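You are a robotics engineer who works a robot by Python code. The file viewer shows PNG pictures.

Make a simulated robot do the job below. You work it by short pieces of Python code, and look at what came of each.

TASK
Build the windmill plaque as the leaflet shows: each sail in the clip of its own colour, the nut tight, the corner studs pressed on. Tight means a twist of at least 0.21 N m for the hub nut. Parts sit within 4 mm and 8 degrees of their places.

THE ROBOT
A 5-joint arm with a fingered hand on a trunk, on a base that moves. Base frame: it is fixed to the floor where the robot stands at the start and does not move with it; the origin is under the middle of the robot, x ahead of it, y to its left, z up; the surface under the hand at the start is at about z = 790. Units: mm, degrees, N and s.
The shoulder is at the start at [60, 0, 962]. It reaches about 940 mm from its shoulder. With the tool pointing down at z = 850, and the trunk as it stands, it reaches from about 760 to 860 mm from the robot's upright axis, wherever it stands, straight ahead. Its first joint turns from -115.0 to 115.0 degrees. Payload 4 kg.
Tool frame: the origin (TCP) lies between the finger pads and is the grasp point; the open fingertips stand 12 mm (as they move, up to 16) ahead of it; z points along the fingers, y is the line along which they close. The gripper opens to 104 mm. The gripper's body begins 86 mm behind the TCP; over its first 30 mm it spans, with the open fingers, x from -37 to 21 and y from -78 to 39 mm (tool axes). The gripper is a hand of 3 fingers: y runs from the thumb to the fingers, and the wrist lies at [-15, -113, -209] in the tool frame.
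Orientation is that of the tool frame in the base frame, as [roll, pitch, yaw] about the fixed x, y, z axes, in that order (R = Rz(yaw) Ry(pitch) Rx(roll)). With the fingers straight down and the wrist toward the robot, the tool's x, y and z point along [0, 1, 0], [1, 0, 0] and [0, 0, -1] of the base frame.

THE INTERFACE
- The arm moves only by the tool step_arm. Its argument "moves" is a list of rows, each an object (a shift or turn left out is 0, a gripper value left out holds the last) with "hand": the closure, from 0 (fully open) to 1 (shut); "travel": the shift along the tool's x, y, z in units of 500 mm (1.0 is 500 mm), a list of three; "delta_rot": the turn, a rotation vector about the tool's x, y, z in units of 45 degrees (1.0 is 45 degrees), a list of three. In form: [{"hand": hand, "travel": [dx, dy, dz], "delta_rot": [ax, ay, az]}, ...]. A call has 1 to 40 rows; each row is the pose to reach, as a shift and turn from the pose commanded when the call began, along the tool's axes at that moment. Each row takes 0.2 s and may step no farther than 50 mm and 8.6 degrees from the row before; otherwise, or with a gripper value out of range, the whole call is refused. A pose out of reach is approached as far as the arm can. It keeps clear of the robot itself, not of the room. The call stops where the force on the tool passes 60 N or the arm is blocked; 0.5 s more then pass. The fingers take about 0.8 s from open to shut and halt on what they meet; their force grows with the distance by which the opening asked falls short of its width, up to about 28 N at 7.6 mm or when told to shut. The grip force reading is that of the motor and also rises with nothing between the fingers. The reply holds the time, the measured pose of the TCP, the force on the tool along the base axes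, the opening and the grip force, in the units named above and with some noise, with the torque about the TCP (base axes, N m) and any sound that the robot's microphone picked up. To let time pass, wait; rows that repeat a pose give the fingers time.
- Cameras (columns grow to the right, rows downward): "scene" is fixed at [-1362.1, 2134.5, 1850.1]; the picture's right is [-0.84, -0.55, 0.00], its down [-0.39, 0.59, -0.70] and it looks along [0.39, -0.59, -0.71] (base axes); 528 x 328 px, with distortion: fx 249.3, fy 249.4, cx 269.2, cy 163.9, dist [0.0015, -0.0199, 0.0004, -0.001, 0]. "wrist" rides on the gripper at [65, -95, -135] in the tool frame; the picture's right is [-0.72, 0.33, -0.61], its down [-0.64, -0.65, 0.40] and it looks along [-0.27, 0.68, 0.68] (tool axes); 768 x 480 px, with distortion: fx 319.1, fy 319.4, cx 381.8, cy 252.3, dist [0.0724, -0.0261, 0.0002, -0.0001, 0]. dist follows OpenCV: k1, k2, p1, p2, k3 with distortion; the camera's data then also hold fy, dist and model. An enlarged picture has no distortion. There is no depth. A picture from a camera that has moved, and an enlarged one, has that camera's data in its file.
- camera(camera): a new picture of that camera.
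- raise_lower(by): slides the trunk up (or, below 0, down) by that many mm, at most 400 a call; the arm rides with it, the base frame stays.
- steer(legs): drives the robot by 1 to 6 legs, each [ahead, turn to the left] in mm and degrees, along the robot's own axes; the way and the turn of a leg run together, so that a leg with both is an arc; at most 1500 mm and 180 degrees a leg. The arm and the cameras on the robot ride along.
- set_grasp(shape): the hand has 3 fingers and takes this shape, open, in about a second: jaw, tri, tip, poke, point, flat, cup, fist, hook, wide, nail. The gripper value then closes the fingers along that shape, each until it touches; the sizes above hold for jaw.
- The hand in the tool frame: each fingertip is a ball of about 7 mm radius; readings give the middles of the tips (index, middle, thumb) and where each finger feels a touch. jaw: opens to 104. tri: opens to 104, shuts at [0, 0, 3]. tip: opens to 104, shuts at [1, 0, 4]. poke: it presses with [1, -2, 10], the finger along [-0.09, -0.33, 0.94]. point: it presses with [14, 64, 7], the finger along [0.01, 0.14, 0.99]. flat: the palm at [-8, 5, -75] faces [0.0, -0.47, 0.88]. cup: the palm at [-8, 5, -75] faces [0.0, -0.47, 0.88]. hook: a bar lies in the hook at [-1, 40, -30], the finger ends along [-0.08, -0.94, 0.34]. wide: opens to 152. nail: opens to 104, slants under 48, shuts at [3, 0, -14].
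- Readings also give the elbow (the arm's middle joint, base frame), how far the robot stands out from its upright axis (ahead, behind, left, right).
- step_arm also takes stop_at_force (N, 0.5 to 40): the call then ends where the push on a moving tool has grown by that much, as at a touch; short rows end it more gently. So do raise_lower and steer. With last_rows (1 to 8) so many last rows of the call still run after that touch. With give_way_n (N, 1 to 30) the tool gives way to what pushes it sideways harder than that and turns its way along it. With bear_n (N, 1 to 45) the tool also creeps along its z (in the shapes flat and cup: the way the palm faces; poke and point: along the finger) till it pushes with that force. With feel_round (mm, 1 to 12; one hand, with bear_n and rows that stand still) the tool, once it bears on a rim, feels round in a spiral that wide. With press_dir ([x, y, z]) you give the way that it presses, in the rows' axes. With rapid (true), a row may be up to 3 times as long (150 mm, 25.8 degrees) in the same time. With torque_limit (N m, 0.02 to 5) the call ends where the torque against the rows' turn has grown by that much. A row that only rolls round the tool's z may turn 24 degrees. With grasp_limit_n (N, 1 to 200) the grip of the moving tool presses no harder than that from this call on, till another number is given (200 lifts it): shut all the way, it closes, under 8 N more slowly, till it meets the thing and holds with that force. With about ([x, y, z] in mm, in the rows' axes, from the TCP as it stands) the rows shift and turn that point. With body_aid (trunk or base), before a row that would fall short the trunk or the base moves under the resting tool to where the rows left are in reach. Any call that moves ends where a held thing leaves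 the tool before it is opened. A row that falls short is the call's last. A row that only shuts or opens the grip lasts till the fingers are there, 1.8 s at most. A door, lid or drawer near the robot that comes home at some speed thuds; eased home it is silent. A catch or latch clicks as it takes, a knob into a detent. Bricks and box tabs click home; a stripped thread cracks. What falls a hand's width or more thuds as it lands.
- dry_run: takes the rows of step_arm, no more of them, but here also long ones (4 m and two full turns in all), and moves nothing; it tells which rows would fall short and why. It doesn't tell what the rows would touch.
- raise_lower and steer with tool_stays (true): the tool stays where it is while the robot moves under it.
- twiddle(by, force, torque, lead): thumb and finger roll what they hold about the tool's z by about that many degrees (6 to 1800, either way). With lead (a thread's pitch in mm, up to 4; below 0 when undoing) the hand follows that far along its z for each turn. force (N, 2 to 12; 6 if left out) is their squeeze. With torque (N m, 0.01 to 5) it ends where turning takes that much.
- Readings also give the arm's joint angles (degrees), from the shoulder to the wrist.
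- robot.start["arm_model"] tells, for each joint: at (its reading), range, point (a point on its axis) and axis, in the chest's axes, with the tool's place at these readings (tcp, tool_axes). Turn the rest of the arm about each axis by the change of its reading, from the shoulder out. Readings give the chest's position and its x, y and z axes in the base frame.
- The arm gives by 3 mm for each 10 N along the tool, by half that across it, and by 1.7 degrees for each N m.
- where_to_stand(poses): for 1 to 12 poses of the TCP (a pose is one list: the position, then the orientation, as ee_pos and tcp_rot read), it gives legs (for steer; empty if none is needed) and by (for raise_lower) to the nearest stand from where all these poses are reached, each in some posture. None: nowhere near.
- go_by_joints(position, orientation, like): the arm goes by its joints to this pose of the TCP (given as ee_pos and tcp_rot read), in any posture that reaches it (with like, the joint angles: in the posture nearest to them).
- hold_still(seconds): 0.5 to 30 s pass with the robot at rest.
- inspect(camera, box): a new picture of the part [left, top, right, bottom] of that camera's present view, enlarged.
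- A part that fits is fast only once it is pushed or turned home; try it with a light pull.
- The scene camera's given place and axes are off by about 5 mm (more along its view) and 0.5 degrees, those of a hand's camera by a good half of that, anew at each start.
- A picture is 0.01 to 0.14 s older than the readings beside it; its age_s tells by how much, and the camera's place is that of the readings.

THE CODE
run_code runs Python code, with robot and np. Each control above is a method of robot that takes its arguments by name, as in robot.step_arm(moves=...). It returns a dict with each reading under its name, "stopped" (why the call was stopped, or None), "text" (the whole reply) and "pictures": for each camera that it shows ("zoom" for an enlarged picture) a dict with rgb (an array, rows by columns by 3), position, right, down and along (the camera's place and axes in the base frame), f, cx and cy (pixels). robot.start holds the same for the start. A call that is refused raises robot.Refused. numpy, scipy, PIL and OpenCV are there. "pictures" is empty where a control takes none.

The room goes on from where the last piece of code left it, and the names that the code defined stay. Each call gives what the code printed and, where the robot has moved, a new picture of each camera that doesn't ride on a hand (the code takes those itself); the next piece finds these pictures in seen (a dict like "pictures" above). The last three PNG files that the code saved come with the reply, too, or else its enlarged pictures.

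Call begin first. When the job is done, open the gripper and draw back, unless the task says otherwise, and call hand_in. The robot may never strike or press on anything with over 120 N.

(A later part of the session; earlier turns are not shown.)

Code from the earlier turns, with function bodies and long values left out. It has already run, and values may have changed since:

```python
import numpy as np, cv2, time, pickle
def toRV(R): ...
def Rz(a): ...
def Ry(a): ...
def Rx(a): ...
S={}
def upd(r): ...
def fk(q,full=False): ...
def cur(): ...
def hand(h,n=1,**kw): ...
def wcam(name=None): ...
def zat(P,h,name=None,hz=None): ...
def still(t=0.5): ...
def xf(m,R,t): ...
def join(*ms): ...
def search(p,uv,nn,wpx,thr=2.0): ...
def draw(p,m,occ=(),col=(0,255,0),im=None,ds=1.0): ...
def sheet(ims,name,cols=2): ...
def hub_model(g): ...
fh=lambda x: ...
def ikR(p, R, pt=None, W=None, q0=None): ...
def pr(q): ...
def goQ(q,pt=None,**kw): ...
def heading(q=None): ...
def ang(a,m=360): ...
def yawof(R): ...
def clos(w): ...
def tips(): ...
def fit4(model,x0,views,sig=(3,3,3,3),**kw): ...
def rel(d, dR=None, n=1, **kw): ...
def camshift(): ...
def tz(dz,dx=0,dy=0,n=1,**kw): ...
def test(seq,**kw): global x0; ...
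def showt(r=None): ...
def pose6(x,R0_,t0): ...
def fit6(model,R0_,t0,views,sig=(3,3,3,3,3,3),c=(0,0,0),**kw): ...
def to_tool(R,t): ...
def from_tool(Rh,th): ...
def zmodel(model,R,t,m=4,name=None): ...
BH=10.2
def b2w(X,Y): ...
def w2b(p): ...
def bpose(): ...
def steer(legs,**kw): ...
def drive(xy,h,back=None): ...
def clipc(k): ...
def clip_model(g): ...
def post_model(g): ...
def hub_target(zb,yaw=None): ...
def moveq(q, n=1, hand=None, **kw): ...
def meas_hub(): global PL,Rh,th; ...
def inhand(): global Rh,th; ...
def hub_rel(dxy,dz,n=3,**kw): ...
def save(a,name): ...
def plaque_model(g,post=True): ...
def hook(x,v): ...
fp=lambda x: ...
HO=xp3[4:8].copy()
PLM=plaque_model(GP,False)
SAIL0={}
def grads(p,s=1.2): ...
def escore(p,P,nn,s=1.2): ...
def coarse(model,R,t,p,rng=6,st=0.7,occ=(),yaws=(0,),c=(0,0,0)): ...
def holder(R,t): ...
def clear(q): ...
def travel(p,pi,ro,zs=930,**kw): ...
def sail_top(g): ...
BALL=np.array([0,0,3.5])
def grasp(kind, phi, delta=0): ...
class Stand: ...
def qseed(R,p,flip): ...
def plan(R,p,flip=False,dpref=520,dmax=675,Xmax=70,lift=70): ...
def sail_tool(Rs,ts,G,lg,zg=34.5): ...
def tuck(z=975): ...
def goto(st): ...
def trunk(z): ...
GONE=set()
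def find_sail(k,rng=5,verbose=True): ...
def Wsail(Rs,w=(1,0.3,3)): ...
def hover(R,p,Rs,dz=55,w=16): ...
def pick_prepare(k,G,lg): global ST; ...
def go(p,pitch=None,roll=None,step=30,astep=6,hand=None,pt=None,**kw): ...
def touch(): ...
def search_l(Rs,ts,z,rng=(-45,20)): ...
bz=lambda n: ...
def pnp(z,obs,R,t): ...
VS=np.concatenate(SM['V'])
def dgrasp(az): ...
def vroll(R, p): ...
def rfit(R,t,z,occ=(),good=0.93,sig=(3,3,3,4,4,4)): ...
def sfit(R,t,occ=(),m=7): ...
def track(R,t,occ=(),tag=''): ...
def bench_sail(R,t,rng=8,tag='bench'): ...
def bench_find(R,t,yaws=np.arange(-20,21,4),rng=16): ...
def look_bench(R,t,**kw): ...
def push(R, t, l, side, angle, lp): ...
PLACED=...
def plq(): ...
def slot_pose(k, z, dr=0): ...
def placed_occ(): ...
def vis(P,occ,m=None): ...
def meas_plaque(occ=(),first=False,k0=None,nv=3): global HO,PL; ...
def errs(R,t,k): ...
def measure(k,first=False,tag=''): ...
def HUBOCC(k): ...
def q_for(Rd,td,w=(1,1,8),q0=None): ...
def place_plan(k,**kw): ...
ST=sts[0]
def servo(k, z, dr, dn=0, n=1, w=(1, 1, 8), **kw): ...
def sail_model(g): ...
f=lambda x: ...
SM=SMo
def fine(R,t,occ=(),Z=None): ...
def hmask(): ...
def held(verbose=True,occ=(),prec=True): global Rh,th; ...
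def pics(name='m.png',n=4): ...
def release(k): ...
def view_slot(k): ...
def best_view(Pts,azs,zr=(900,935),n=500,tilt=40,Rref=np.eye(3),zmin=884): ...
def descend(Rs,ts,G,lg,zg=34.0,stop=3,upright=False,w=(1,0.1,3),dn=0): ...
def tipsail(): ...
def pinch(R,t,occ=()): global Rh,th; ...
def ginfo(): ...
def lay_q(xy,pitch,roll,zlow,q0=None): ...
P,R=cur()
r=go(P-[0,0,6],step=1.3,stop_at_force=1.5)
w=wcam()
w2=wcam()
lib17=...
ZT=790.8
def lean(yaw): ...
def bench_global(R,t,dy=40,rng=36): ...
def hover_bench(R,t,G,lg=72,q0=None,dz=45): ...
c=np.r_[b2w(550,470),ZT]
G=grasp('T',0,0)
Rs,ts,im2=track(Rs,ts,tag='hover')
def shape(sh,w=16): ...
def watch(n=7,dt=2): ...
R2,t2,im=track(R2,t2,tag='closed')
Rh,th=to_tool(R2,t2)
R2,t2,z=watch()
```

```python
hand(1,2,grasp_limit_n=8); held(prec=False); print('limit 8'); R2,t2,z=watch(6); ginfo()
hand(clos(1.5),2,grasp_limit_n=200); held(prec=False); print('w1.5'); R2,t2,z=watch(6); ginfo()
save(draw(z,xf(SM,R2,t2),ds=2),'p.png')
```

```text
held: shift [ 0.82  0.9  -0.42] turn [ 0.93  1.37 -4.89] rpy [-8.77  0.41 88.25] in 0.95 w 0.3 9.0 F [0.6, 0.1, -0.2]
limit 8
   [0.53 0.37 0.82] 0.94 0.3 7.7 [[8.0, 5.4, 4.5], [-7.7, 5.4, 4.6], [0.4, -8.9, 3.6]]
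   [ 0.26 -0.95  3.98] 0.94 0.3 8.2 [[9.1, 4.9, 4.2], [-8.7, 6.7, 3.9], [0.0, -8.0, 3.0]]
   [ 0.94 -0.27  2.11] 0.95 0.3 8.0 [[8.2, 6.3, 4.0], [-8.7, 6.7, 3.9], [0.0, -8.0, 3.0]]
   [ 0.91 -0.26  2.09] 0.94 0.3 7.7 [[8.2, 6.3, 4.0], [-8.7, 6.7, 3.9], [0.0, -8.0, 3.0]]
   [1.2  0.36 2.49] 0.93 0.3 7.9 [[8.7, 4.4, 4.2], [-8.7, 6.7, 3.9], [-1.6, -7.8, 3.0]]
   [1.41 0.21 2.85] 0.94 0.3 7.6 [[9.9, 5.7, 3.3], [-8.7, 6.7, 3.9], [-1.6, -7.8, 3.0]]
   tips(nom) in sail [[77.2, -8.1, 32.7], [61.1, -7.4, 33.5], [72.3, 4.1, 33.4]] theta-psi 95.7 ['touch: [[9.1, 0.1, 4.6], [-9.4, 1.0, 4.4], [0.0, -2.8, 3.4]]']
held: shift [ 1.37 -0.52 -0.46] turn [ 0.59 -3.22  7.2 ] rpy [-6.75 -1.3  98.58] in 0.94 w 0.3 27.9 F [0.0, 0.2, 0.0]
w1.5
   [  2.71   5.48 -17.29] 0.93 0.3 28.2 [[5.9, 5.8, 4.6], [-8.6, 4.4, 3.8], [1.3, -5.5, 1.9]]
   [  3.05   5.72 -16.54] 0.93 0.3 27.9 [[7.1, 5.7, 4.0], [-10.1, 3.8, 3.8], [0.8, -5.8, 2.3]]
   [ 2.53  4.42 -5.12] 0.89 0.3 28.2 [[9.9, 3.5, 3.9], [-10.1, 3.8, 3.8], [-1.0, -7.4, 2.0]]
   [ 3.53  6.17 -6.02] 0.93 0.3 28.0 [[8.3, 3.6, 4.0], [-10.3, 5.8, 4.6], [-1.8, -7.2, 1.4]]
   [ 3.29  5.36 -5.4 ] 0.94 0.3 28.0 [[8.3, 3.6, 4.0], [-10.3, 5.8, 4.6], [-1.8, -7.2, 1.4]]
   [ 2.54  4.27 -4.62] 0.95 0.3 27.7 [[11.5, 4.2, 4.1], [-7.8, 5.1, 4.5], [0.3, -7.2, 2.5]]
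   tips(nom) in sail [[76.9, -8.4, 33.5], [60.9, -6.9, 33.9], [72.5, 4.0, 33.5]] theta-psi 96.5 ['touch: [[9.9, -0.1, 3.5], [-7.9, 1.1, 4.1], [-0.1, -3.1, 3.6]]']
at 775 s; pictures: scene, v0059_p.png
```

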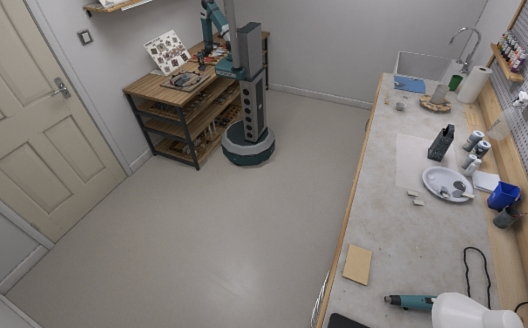

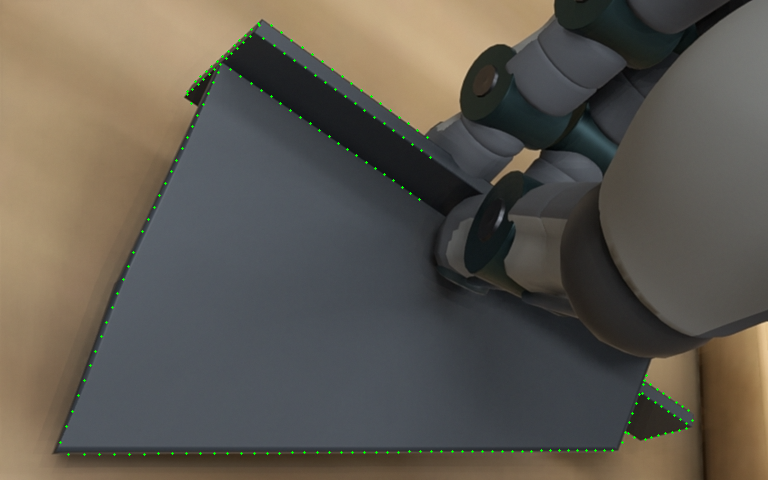

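```python
def put_down():
    R,t,z=held(False,prec=False); dz=(VS@R.T+t)[:,2].min()-ZT
    P,_=cur(); r=go(P-[0,0,max(dz-0.3,1.2)],step=1.5,stop_at_force=2)
    hand(clos(14),2,grasp_limit_n=200); P,_=cur(); go(P+[0,0,18],step=6); go(P+[0,0,48]); still()
    return bench_sail(R,t,6)
Rs,ts,im=put_down()
shape('tip'); print(S['r']['fingertips'])
descend(Rs,ts,G,72,34); R2,t2,im=track(Rs,ts,tag='down')
hand(clos(9),2); hand(1,2,grasp_limit_n=10); R2,t2,im=track(R2,t2,tag='closed'); Rh,th=to_tool(R2,t2); print(touch())
rel([0,0,6],n=2); held(); R2,t2,z=watch(6); ginfo()
hand(1,2,grasp_limit_n=200); held(prec=False); print('full'); R2,t2,z=watch(6); ginfo()
save(draw(z,xf(SM,R2,t2),ds=2),'p.png')
```

```text
bench [476.91 487.8  789.83] [555.76 395.63] [-8.33  0.34 92.01] 0.93
[[0.3, 14.1, 2.8], [-9.1, -4.7, -47.0], [0.1, -15.7, 3.1]]
down: tips [[72.4, -14.2, 33.8], [68.0, 4.6, 84.2], [72.1, 15.6, 33.5]] [ 0.01  5.65 -0.  ] False [-1.0, -0.2, -0.3] []
down moved [-0.03  0.82  1.25] rpy [-8.62 -0.3  92.59] in 0.93 tips [[72.5, -15.2, 32.3], [68.8, 3.4, 83.0], [72.4, 14.7, 32.2]] w 17.6 0.1
closed moved [ 1.06 -2.52 -0.39] rpy [ -5.81  -0.15 106.56] in 0.98 tips [[71.6, -7.1, 33.6], [73.0, 4.7, 94.9], [75.1, 6.7, 35.0]] w 9.3 10.2
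['touch: [[0.3, 1.2, 2.7], -, [2.6, -2.5, 3.3]]']
held: shift [-0.4   0.38 -1.35] turn [ 0.82  0.5  -8.79] rpy [-4.95 -0.48 97.76] in 0.94 w 9.3 10.0 F [-0.3, 0.8, 0.1]
   [-0.76 -0.29  0.19] 0.93 9.3 10.1 [[0.9, 7.2, 2.5], [-8.9, -1.6, -58.5], [1.3, -7.4, 0.9]]
   [-2.67 -0.59 -4.83] 0.94 8.3 9.7 [[0.9, 7.2, 2.5], [-8.9, -1.6, -58.5], [1.0, -6.8, 1.8]]
   [-2.67 -0.58 -4.83] 0.94 8.3 9.6 [[0.9, 7.2, 2.5], [-8.9, -1.6, -58.5], [1.0, -6.8, 1.8]]
   [-2.4  -0.47 -3.85] 0.93 8.3 10.2 [[0.9, 7.2, 2.5], [-8.9, -1.6, -58.5], [1.2, -5.4, 2.3]]
   [-2.31 -0.51 -3.82] 0.94 8.3 10.2 [[0.9, 7.2, 2.5], [-8.9, -1.6, -58.5], [1.2, -5.4, 2.3]]
   [-2.31 -0.5  -3.82] 0.94 8.3 9.7 [[0.9, 7.2, 2.5], [-8.9, -1.6, -58.5], [1.2, -5.4, 2.3]]
   tips(nom) in sail [[77.3, -6.4, 32.3], [61.3, -5.9, 34.5], [72.2, 5.7, 33.4]] theta-psi 101.3 ['touch: [[0.2, 2.4, 2.0], -, [1.1, -1.5, 1.5]]']
held: shift [-0.27 -1.01  0.64] turn [ 2.05  0.01 11.52] rpy [ -5.29  -0.12 105.36] in 0.91 w 6.8 28.1 F [-0.5, 0.1, 0.4]
full
   [ 1.11  0.6  -0.67] 0.92 5.8 27.9 [[1.6, 6.1, 2.2], [-9.3, -1.9, -59.3], [-1.2, -4.7, 0.8]]
   [ 0.97 -0.2  -3.59] 0.95 5.8 28.5 [[1.6, 6.1, 2.2], [-9.3, -1.9, -59.3], [0.7, -5.3, 1.9]]
   [ 0.89 -0.21 -4.51] 0.96 5.8 28.4 [[1.6, 6.1, 2.2], [-9.3, -1.9, -59.3], [0.9, -5.7, 1.4]]
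   [ 0.7  -0.21 -4.51] 0.94 5.8 28.1 [[1.6, 6.1, 2.2], [-9.3, -1.9, -59.3], [0.9, -5.7, 1.4]]
   [ 0.8  -0.23 -4.52] 0.96 5.8 28.0 [[1.6, 6.1, 2.2], [-9.3, -1.9, -59.3], [0.9, -5.7, 1.4]]
   [-11.95  -1.75 -15.6 ] 0.19 5.1 28.0 [[1.9, 5.2, 1.6], [-9.3, -1.9, -59.3], [9.5, -3.7, 1.0]]
   tips(nom) in sail [[76.0, -1.7, 30.8], [60.2, -2.8, 33.8], [70.2, 9.6, 34.2]] theta-psi 104.0 ['touch: [[3.1, 1.9, 2.1], -, [6.2, -1.1, 2.2]]']
at 813 s; pictures: scene, v0060_p.png
```

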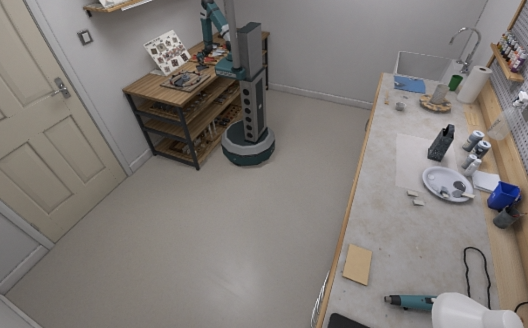

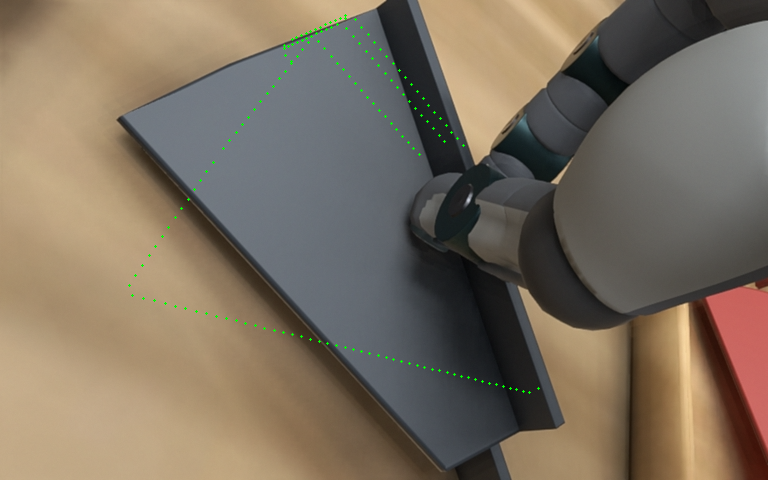

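```python
P,_=cur(); go(P-[0,0,4.5],step=1.5,stop_at_force=1.5); hand(clos(20),2,grasp_limit_n=200); P,_=cur(); go(P+[0,0,18],step=6); go(P+[0,0,50]); 
shape('tri'); still()
c=np.r_[b2w(555,470),ZT]; Rs=lean(65); Rs,ts,im=bench_global(Rs,c-Rs@[65,15,0])
print('heading',heading(),hover_bench(Rs,ts,G)); Rs,ts,im2=track(Rs,ts,tag='hover'); sheet([im,im2],'p.png')
```

```text
bench [439.75 495.77 790.47] [520.6  410.06] [-8.5   0.57 61.44] 0.96
heading -4.621658443322465 [  0.1  -20.82   0.02]
hover moved [-0.42  0.39 -0.73] rpy [-8.21  0.79 61.47] in 0.96 tips [[79.9, -21.3, 81.3], [62.8, -21.3, 74.8], [70.9, 9.1, 78.8]] w 14.9 0.0
at 823 s; pictures: scene, v0061_p.png
```

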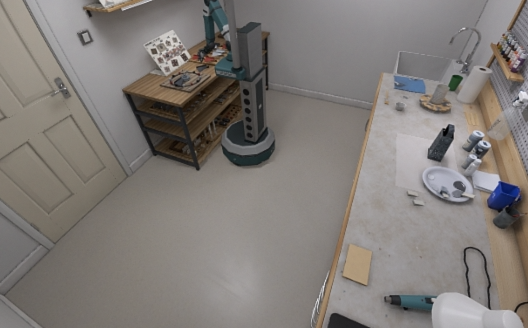

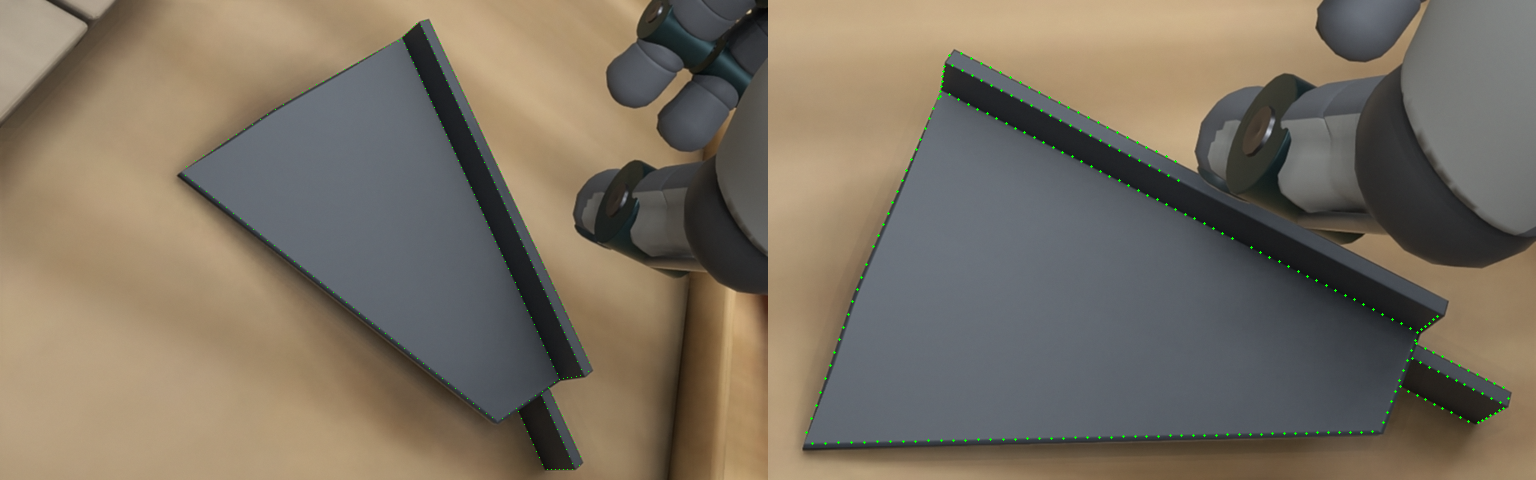

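```python
GF=10
def pinch(R,t,occ=()):
    global Rh,th
    hand(clos(9),2); hand(1,2,grasp_limit_n=6); hand(1,1,grasp_limit_n=GF)
    R,t,im=track(R,t,occ,tag='pinched'); print(touch()); Rh,th=to_tool(R,t); return im
descend(Rs,ts,G,72,33.3); R2,t2,im=track(Rs,ts,tag='down'); im=pinch(R2,t2)
rel([0,0,6],n=2); held(); R2,t2,z=watch(10); ginfo()
save(draw(z,xf(SM,R2,t2),ds=2),'p.png')
```

```text
down: tips [[81.0, -14.2, 36.4], [63.9, -14.3, 30.0], [71.7, 16.2, 33.7]] [  0.1  -20.84   0.02] False [-0.3, 0.4, -0.1] []
down moved [ 0.03 -0.03 -0.3 ] rpy [-7.99  0.53 61.61] in 0.94 tips [[81.1, -14.1, 36.7], [63.9, -14.2, 30.3], [71.8, 16.2, 33.9]] w 14.9 0.1
pinched moved [ 0.24 -0.08  2.31] rpy [-3.86 -0.8  63.02] in 0.94 tips [[80.3, -8.6, 35.5], [64.0, -8.3, 31.1], [72.2, 6.2, 35.1]] w 7.4 10.1
['touch: [[7.3, 4.2, 3.3], [-8.9, 2.7, 3.3], [-1.1, -1.2, 3.8]]']
held: shift [-0.3  -0.26 -0.43] turn [ 0.59  0.68 -0.67] rpy [-3.28 -0.17 62.32] in 0.94 w 7.4 10.3 F [-0.1, -0.3, -0.5]
   [-0.46 -0.29  0.16] 0.96 7.4 10.0 [[8.4, 9.5, 3.8], [-8.5, 9.1, 2.7], [0.8, -5.1, 0.4]]
   [-0.48 -0.28  0.15] 0.96 7.4 9.8 [[8.4, 9.5, 3.8], [-8.5, 9.1, 2.7], [0.8, -5.1, 0.4]]
   [-0.49 -0.27  0.15] 0.96 7.4 9.9 [[8.4, 9.5, 3.8], [-8.5, 9.1, 2.7], [0.8, -5.1, 0.4]]
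   [-1.63 -2.01  1.21] 0.94 8.2 10.1 [[8.4, 9.5, 3.8], [-8.5, 9.1, 2.7], [0.8, -5.1, 0.4]]
   [-1.66 -1.98  1.18] 0.94 8.2 10.1 [[8.4, 9.5, 3.8], [-8.5, 9.1, 2.7], [0.8, -5.1, 0.4]]
   [-0.78  0.07 -0.51] 0.94 6.0 10.0 [[8.4, 9.5, 3.8], [-8.8, 7.7, 3.7], [0.8, -5.1, 0.4]]
   [-0.76  0.09 -0.51] 0.94 6.0 9.9 [[8.4, 9.5, 3.8], [-8.8, 7.7, 3.7], [0.8, -5.1, 0.4]]
   [-0.77  0.09 -0.51] 0.94 6.0 10.0 [[8.4, 9.5, 3.8], [-8.8, 7.7, 3.7], [0.8, -5.1, 0.4]]
   [-0.98 -0.01  0.4 ] 0.94 5.8 10.0 [[8.4, 9.5, 3.8], [-8.8, 7.7, 3.7], [-0.7, -5.0, 0.6]]
   [-1.   -0.    0.38] 0.94 5.8 9.7 [[8.4, 9.5, 3.8], [-8.8, 7.7, 3.7], [-0.7, -5.0, 0.6]]
   tips(nom) in sail [[77.7, -5.5, 35.2], [62.5, -5.7, 29.9], [72.5, 6.4, 33.1]] theta-psi 68.4 ['touch: [[8.2, 4.4, 2.9], [-9.1, 2.7, 2.9], [-0.7, -0.2, 1.2]]']
at 848 s; pictures: scene, v0062_p.png
```

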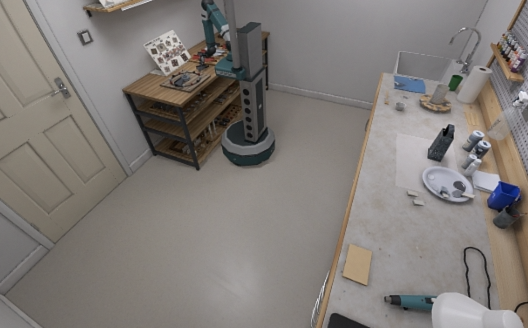

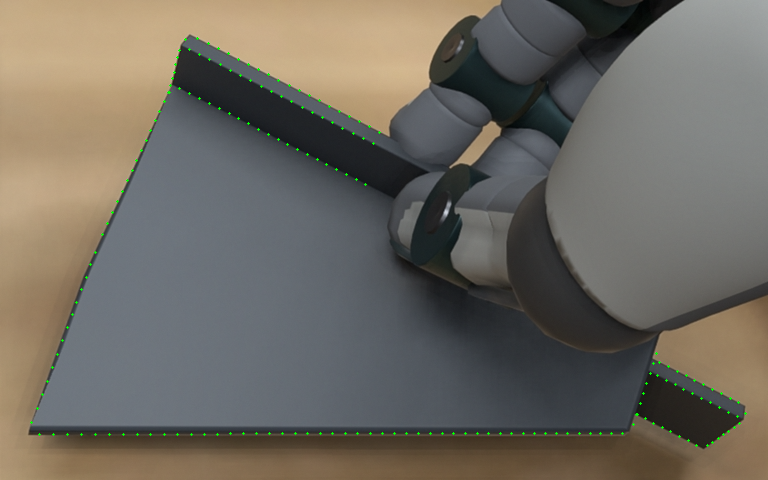

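```python
lib18 = r'''
PB=-1.2
def place_plan(k,**kw):
    Rd,td=slot_pose(k,15); R=Rd@Ry(PB)@Rh.T; p=td-R@th
    return [plan(R,p,fl,lift=60,**kw) for fl in (False,True)]
def servo(k,z,dr,dn=0,dc=None,n=1,w=(0.7,1,8),pb=None,**kw):
    Rd,td=slot_pose(k,z,dr); c=np.array([6,0,0.]); pc=Rd@[6,dn,0]+td
    Rt=Rd@Rz(0 if dc is None else np.degrees((dc-dn)/99.))@Ry(PB if pb is None else pb)
    q,ok,err=ikR(pc,Rt@Rh.T,pt=Rh@c+th,W=Wsail(Rd,w)); assert ok,q
    r=moveq(q,n,**kw); S['err']=Rd.T@err
    if r['stopped']: print('   (force stop)')
    return r
def ok_held():
    T=tipsail()
    if S['heldq']<0.7 or T[:,2].max()>38.3: raise RuntimeError('grip doubtful %s %s'%(S['heldq'],T))
def approach(k,flip=None):
    global ST
    for rep in range(3):
        sts=place_plan(k); ST=[s for s in (sts if flip is None else [sts[flip]]) if s][0]; print(ST,round(ST.psi,1),ST.q)
        tuck(); goto(ST); trunk(ST.z); held(); ok_held()
        Rd,td=slot_pose(k,78,2.5); q,err=q_for(Rd@Ry(PB),td,q0=ST.q); P=fk(q)[0]; a,b=pr(q)
        go([P[0],P[1],max(P[2],min(cur()[0][2],P[2]+50))],a,b,step=45,astep=8); go(P,a,b); held(); ok_held()
        R,t,e=measure(k,True); Rd,td=slot_pose(k,20,0); q,err=q_for(Rd@Ry(PB),td,w=(0.7,1,8)); print('ik err',err); ginfo()
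        if abs(err[0])<3 and abs(err[1])<2: break
    servo(k,42,3,n=3); R,t,e=measure(k); ok_held()
    servo(k,28,2.2,n=3,stop_at_force=2); R,t,e=measure(k); ok_held()
def enter(k,N=24):
    e=S['e']; last=None; fh=0; fc=0; DITH=[0,0,0.45,-0.45,0,0.9,-0.9,0.3,-0.3,1.3,-1.3,0]
    for it in range(N):
        h=(e['h0']+e['h1'])/2; c=(e['c0']+e['c1'])/2; dz=e['zc']-e['zt']; zh=e['zt']+max(dz,0)*0.15
        if zh>22.6:
            if last=='hub': fh+=1
            d=DITH[fh%12]*0.7
            if last!='hub' and abs(h-d)<0.9 and abs(c)<2.5 and e['zt']<29 and e['gin']>0.3:
                servo(k,max(20.6,19.2-dz) if dz<1 else 20.3,1.3,dn=d+0.3*(h-d),dc=0,n=4,stop_at_force=2); last='hub'
            else: servo(k,26.2 if abs(e['zt']-26.2)>1.1 else 27.4,1.8,dn=d,dc=0); last='air'
        elif e['zc']>16.3:
            if last=='clip': fc+=1
            d=DITH[fc%12]; dr=[-0.1,-0.1,-0.5,-0.5,-0.9,-0.1][fc%6]
            if last!='clip' and abs(c-d)<0.9 and e['gout']>0.3 and e['zc']<22:
                servo(k,max(14.0-dz,8),dr,dn=0.3*h,dc=d+0.3*(c-d),n=4,stop_at_force=2); last='clip'
            else:
                zc=19.6 if abs(e['zc']-19.6)>1.1 else 20.8
                servo(k,min(zc-dz,21.3),dr,dn=0.3*h,dc=d,n=2,stop_at_force=2.5); last='over'
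        else:
            servo(k,6.5,0,dn=0.5*h,dc=0.5*c,n=6,stop_at_force=3,pb=-0.5); R,t,e=measure(k,tag='seat')
            return e['zt']<11 and e['zc']<13
        R,t,e=measure(k,tag=last); ok_held()
    return False
def release(k):
    hand(clos(13),2,grasp_limit_n=200); P,_=cur(); r=go(P+[0,0,16],step=5,stop_at_force=3)
    if r['stopped']: print(r['stopped'])
    go(P+[0,0,55]); still()
    Rd,td=slot_pose(k,7); i=meas_plaque(xf(SM,Rd,td)['V'],k0=k); Rd,td=slot_pose(k,7); Rp,tp=plq()
    occ=xf(join(PLM,HUBOCC(k)),Rp,tp)['V']+placed_occ()
    R,t,j,z=sfit(Rd@Rx(-3),td,occ); R,t,j2,Z=fine(R,t,occ); e=errs(R,t,k)
    print('placed',k,' '.join('%s %.2f'%kv for kv in e.items()),'HO',HO,j['in'],j2['in'],i['in'])
    PLACED[k]=(Rp.T@R,Rp.T@(t-tp))
    sheet([wcam(),draw(z,xf(SM,R,t),occ,ds=3)],'r.png')
'''
open('lib18.py','w').write(lib18); exec(lib18)
GONE.add('N4')
go(cur()[0]+[0,0,70]); held()
approach(0,0); pics()
```

```text
held: shift [-0.14 -0.22 -0.2 ] turn [ 0.29 -0.02  0.2 ] rpy [-3.96 -0.14 62.8 ] in 0.93 w 5.8 9.6 F [-0.5, 0.1, -0.4]
Stand(b=[ 325. 1421.] h=-67.1 z=1110) -67.1 [-0.01 52.09 87.26 -5.24 29.58]
base [-249.4 1404.2   12.1] bench frame [   3.2  1426.17]
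base [  62.3  1455.    -57.22] bench frame [ 318.97 1420.97]
held: shift [ 1.86 -0.26 -0.26] turn [ 2.08 -0.42 -1.32] rpy [-1.78 -0.59 -5.8 ] in 0.94 w 3.4 10.0 F [0.2, -0.8, -0.7]
held: shift [-0.25 -0.51 -0.64] turn [0.78 0.88 0.08] rpy [ 0.94 -0.78 10.7 ] in 0.95 w 4.0 9.8 F [-0.3, 1.0, -0.1]
 h0 -2.77 h1 -2.71 c0 -2.77 c1 -2.74 gin 2.00 gout 0.34 zt 78.76 zc 80.28 roll 0.94 pitch -0.77 | HO [-0.73 -0.23 -0.05] in 0.95/0.95 F [-0.3, 1.0, -0.1]
ik err [ 0. -0.  0.]
   tips(nom) in sail [[76.2, -3.4, 36.7], [61.1, -4.2, 31.3], [70.7, 8.2, 33.9]] theta-psi 68.1 ['touch: [[9.0, 4.4, 3.0], [-8.9, 3.1, 3.7], [1.1, 1.0, 2.1]]']
 h0 -0.56 h1 -0.45 c0 -0.29 c1 -0.23 gin 5.06 gout -2.54 zt 42.50 zc 45.04 roll 0.19 pitch -1.30 | HO [-0.88 -0.17 -0.09] in 0.95/0.95 F [0.2, 0.1, 0.1]
 h0 -0.36 h1 -0.29 c0 -0.26 c1 -0.23 gin 2.77 gout -0.38 zt 26.41 zc 28.57 roll 0.46 pitch -1.10 | HO [-0.77 -0.07 -0.11] in 0.95/0.97 F [0.8, -0.6, 0.0]
at 877 s; pictures: scene, v0063_m.png
```

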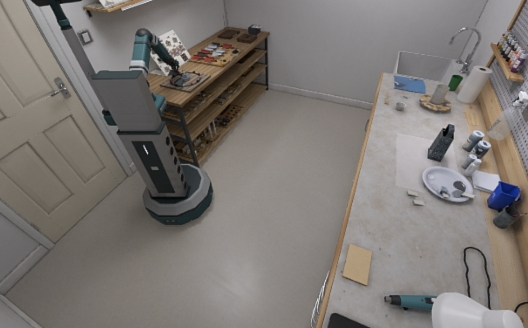

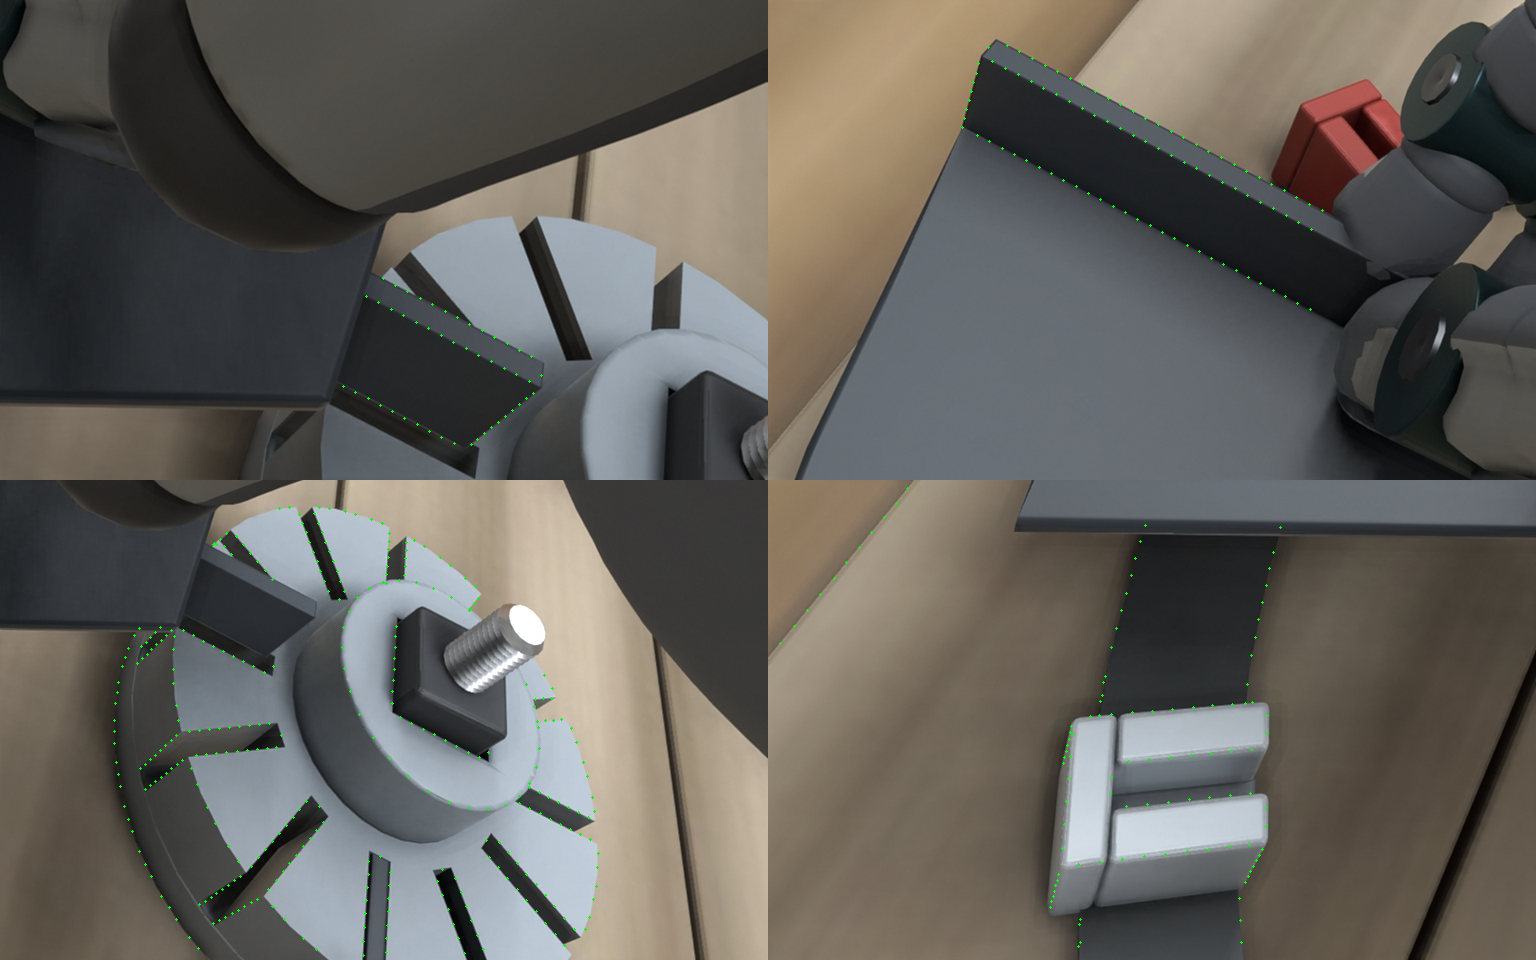

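```python
ok=enter(0); print(ok); ginfo()
if ok: release(0)
else: pics()
```

```text
hub h0 0.12 h1 0.17 c0 0.12 c1 0.14 gin 2.88 gout -0.44 zt 20.36 zc 22.71 roll 0.00 pitch -1.20 | HO [-0.81 -0.1  -0.08] in 0.96/0.95 F [0.3, 0.0, 0.7]
over h0 0.09 h1 0.31 c0 1.06 c1 1.21 gin 0.61 gout 1.82 zt 16.62 zc 19.10 roll -0.29 pitch -1.27 | HO [-0.8  -0.08 -0.11] in 0.96/0.95 F [-0.5, 0.1, -0.2]
over h0 0.09 h1 0.06 c0 -0.40 c1 -0.44 gin 0.64 gout 1.79 zt 17.95 zc 20.83 roll 0.56 pitch -1.47 | HO [-0.79 -0.15 -0.07] in 0.95/0.95 F [0.6, -0.4, 0.7]
clip h0 0.16 h1 0.15 c0 -0.19 c1 -0.23 gin 1.35 gout 1.03 zt 11.40 zc 14.20 roll -0.67 pitch -1.43 | HO [-0.74 -0.05 -0.11] in 0.98/0.95 F [0.5, 0.0, 0.1]
seat h0 -0.83 h1 -0.68 c0 -0.26 c1 -0.17 gin 1.08 gout 1.28 zt 6.41 zc 7.87 roll 0.93 pitch -0.75 | HO [-0.75 -0.08 -0.08] in 0.98/0.96 F [0.6, 0.7, 0.0]
True
   tips(nom) in sail [[76.5, -3.0, 37.6], [61.4, -3.6, 32.1], [71.2, 8.6, 34.9]] theta-psi 68.4 ['touch: [[8.1, 3.1, 3.5], [-8.8, 3.7, 3.1], [-0.2, 1.4, 1.5]]']
placed 0 h0 -0.66 h1 -0.58 c0 -0.48 c1 -0.43 gin 0.73 gout 1.62 zt 7.24 zc 7.46 roll -2.79 pitch -0.12 HO [-0.75 -0.21 -0.46 -0.04] 0.9 0.98 0.96
at 887 s; pictures: scene, v0064_r.png
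```

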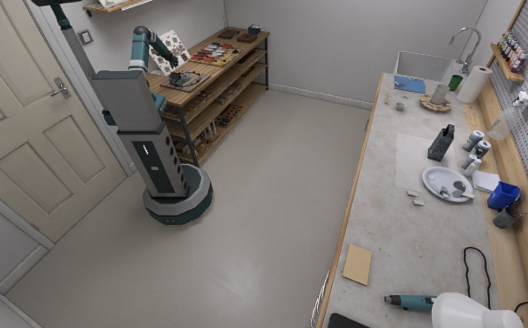

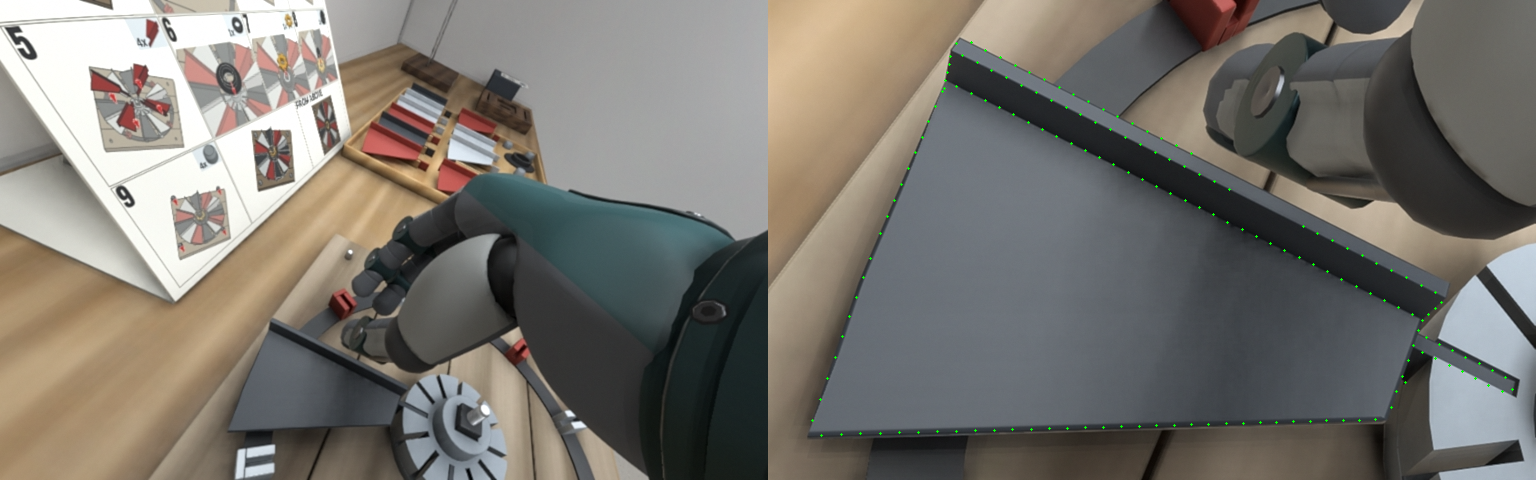

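```python
lib19 = r'''
def tipsail():
    N=np.array([[8.5,7.5,3.4],[-8.8,7.5,3.2],[0,-6,1.8]]) if S['r']['shape']=='tri' else np.array([[5.8,7.5,3.4],[-10.8,7.5,3.2],[0,-6,1.8]])
    return (N-th)@Rh
def ok_held():
    T=tipsail()
    if S['heldq']<0.7 or T[:,2].max()>40: raise RuntimeError('grip doubtful %s %s'%(S['heldq'],T))
SPOT=(490,470)
def bench_pose(thb,roll=-8.3,spot=None):
    R=Rz(BH+thb)@Rx(roll); return R,np.r_[b2w(*(spot or SPOT)),ZT]-Rz(BH+thb)@[65,15,0]
def regrasp_plan(kind,phis,Rh_=None,th_=None):
    Rh_=Rh if Rh_ is None else Rh_; th_=th if th_ is None else th_; out=[]; b=bpose()[:2]
    for thb in range(-180,180,6):
        R,t=bench_pose(thb,-5); Rt=R@Rh_.T
        for f1 in (False,True):
            if abs(ang(qseed(Rt,None,f1)[0]-BH))>(36 if f1 else 58): continue
            s1=plan(Rt,t-Rt@th_,f1,lift=60,Xmax=20,dpref=480)
            if s1 is None: continue
            R2,t2=bench_pose(thb)
            for phi in phis:
                Rg,p=sail_tool(R2,t2,grasp(kind,phi),72)
                for f2 in (False,True):
                    if abs(ang(qseed(Rg,None,f2)[0]-BH))>(36 if f2 else 55): continue
                    s2=plan(Rg,p,f2,lift=60,Xmax=20,dpref=480)
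                    if s2 is None: continue
                    out.append((np.linalg.norm(s1.xy-b)/100+abs(phi-phis[0])/3+3*f2+1.5*f1+(abs(s1.psi)+abs(s2.psi))/40+max(0,s1.d-600)/20+max(0,s2.d-600)/20,thb,phi,s1,s2,f1,f2))
    out.sort(key=lambda o:o[0]); return out
def lay_down(st):
    tuck(); goto(st); trunk(st.z); held(prec=False); ginfo()
    qL,e=lay_q(b2w(*SPOT),0,-5,ZT+4,st.q); P=fk(qL)[0]; a,b=pr(qL); print('lay',qL,clear(qL))
    go([P[0],P[1],max(P[2]+70,min(cur()[0][2],P[2]+120))],a,b,step=45,astep=8); go(P+[0,0,22],a,b); held(prec=False); ok_held()
    qL,e=lay_q(b2w(*SPOT),0,-6,ZT+3.5); goQ(qL,step=8)
    return put_down()
def pick_bench(R,t,G,st,lg=72,zg=33.5):
    tuck(); 
    if S['r']['shape']!='tri': shape('tri')
    goto(st); trunk(st.z)
    print('hover err',hover_bench(R,t,G,lg,st.q)); R,t,im=bench_sail(R,t,6)
    descend(R,t,G,lg,zg); R,t,im=track(R,t,tag='down'); im=pinch(R,t)
    rel([0,0,6],n=2); held(prec=False); ginfo(); ok_held(); go(cur()[0]+[0,0,60]); R,t,z=held(); ok_held()
    return draw(z,xf(SM,R,t),ds=2)
def pick_tray(k,G,lg,zg,sh='jaw'):
    if S['r']['shape']!=sh: tuck(); shape(sh)
    Rs,ts,i,im=pick_prepare(k,G,lg); assert i['in']>0.75
    descend(Rs,ts,G,lg,zg,upright=True,w=(1,0.3,3)); R,t,im=track(Rs,ts,tag='down')
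    im=pinch(R,t); ginfo(); ok_held()
    P,_=cur(); r=go(P+[0,0,21],step=3,stop_at_force=7); print(r['stopped']); R,t,z=held(prec=False); ginfo(); GONE.add(k)
    return draw(z,xf(SM,R,t),ds=2)
'''
open('lib19.py','w').write(lib19); exec(lib19)
for phi,dl,lg in [(25,15,60),(27,15,60),(27,15,66),(24,18,62)]:
    v=SAIL0['F1']; G=grasp('T',phi,dl); R,p=sail_tool(Rz(v[3]),v[:3],G,lg,32); st=plan(R,p); print(phi,dl,lg,st,st and (st.psi,st.d,st.q))
G=grasp('T',24,5); t0=time.time(); o=regrasp_plan('F',[0,6,-6,10,-10],G.T,-G.T@(np.array([62,0,33])-G@BALL)); print(time.time()-t0)
for a in o[:4]: print(a[:3],a[3],round(a[3].psi),a[3].q,a[4],round(a[4].psi),a[4].q,a[5:])
```

```text
25 15 60 None None
27 15 60 None None
27 15 66 None None
24 18 62 None None
3.9633235931396484
(np.float64(11.351073431303858), -138, 0) Stand(b=[ 19. 662.] h=0.0 z=1110) -20 [  19.63   61.38   74.37   87.4  -143.5 ] Stand(b=[ 18. 895.] h=0.0 z=1110) -48 [ 47.99  45.3  100.02   5.98  -0.  ] (True, False)
(np.float64(11.506547493199482), -132, 0) Stand(b=[ 16. 615.] h=0.0 z=1110) -14 [  13.63   59.27   78.93   84.95 -143.5 ] Stand(b=[-10. 836.] h=0.0 z=1110) -42 [ 41.99  43.17 104.64   3.5   -0.  ] (True, False)
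(np.float64(11.632704194328818), -126, 0) Stand(b=[ 18. 568.] h=0.0 z=1110) -8 [   7.63   57.31   83.23   82.61 -143.5 ] Stand(b=[-45. 788.] h=0.0 z=1110) -36 [ 35.99  43.17 104.63   3.49  -0.  ] (True, False)
(np.float64(11.741760828181592), -120, 0) Stand(b=[ 20. 525.] h=0.0 z=1110) -2 [   1.63   56.07   85.97   81.11 -143.5 ] Stand(b=[-76. 737.] h=0.0 z=1110) -30 [ 29.99  43.17 104.63   3.49  -0.  ] (True, False)
at 887 s; pictures: none, as the robot has not moved
```

```python
import glob, re
fs=sorted(glob.glob('/workdir/runs/start0/lib*.py'),key=lambda s:int(re.findall(r'lib(\d+)',s)[0]))
def cat(ids,name):
    open(name,'w').write('\n'.join('#### lib%d\n'%i+open('/workdir/runs/start0/lib%d.py'%i).read() for i in ids))
cat([0,1,2,3,6,7,8,9],'catA.txt'); cat([10,11,12,13,14,15,16,17],'catB.txt'); cat([18,19,4],'catC.txt')
import types,inspect
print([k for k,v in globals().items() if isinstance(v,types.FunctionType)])
```

```text
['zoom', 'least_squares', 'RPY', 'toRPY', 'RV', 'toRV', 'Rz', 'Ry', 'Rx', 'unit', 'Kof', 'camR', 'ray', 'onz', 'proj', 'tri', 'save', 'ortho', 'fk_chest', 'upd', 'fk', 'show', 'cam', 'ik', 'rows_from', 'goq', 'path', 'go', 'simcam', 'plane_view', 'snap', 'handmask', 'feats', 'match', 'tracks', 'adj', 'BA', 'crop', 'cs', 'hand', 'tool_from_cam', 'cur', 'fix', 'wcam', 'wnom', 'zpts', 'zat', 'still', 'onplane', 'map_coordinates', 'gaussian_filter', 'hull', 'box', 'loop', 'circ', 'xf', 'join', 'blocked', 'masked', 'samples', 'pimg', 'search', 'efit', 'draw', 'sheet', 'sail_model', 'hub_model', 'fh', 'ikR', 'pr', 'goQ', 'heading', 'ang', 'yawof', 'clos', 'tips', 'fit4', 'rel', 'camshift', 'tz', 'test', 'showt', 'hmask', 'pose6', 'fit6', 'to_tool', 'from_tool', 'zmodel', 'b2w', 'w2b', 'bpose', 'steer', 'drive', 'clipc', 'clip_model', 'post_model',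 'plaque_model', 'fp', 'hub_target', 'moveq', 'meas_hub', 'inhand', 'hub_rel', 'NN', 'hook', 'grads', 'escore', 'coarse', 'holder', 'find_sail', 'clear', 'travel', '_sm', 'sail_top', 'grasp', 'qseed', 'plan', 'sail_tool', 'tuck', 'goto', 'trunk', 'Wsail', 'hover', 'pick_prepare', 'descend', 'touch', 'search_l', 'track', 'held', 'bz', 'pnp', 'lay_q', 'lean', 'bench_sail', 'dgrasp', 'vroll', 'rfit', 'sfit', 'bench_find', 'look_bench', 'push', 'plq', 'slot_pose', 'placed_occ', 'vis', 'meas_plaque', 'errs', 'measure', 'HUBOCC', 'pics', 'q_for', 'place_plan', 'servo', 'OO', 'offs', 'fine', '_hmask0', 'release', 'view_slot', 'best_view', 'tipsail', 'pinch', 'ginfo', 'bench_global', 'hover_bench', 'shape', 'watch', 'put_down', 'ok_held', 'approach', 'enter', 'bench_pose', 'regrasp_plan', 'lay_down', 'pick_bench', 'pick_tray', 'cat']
at 887 s; pictures: none, as the robot has not moved
```

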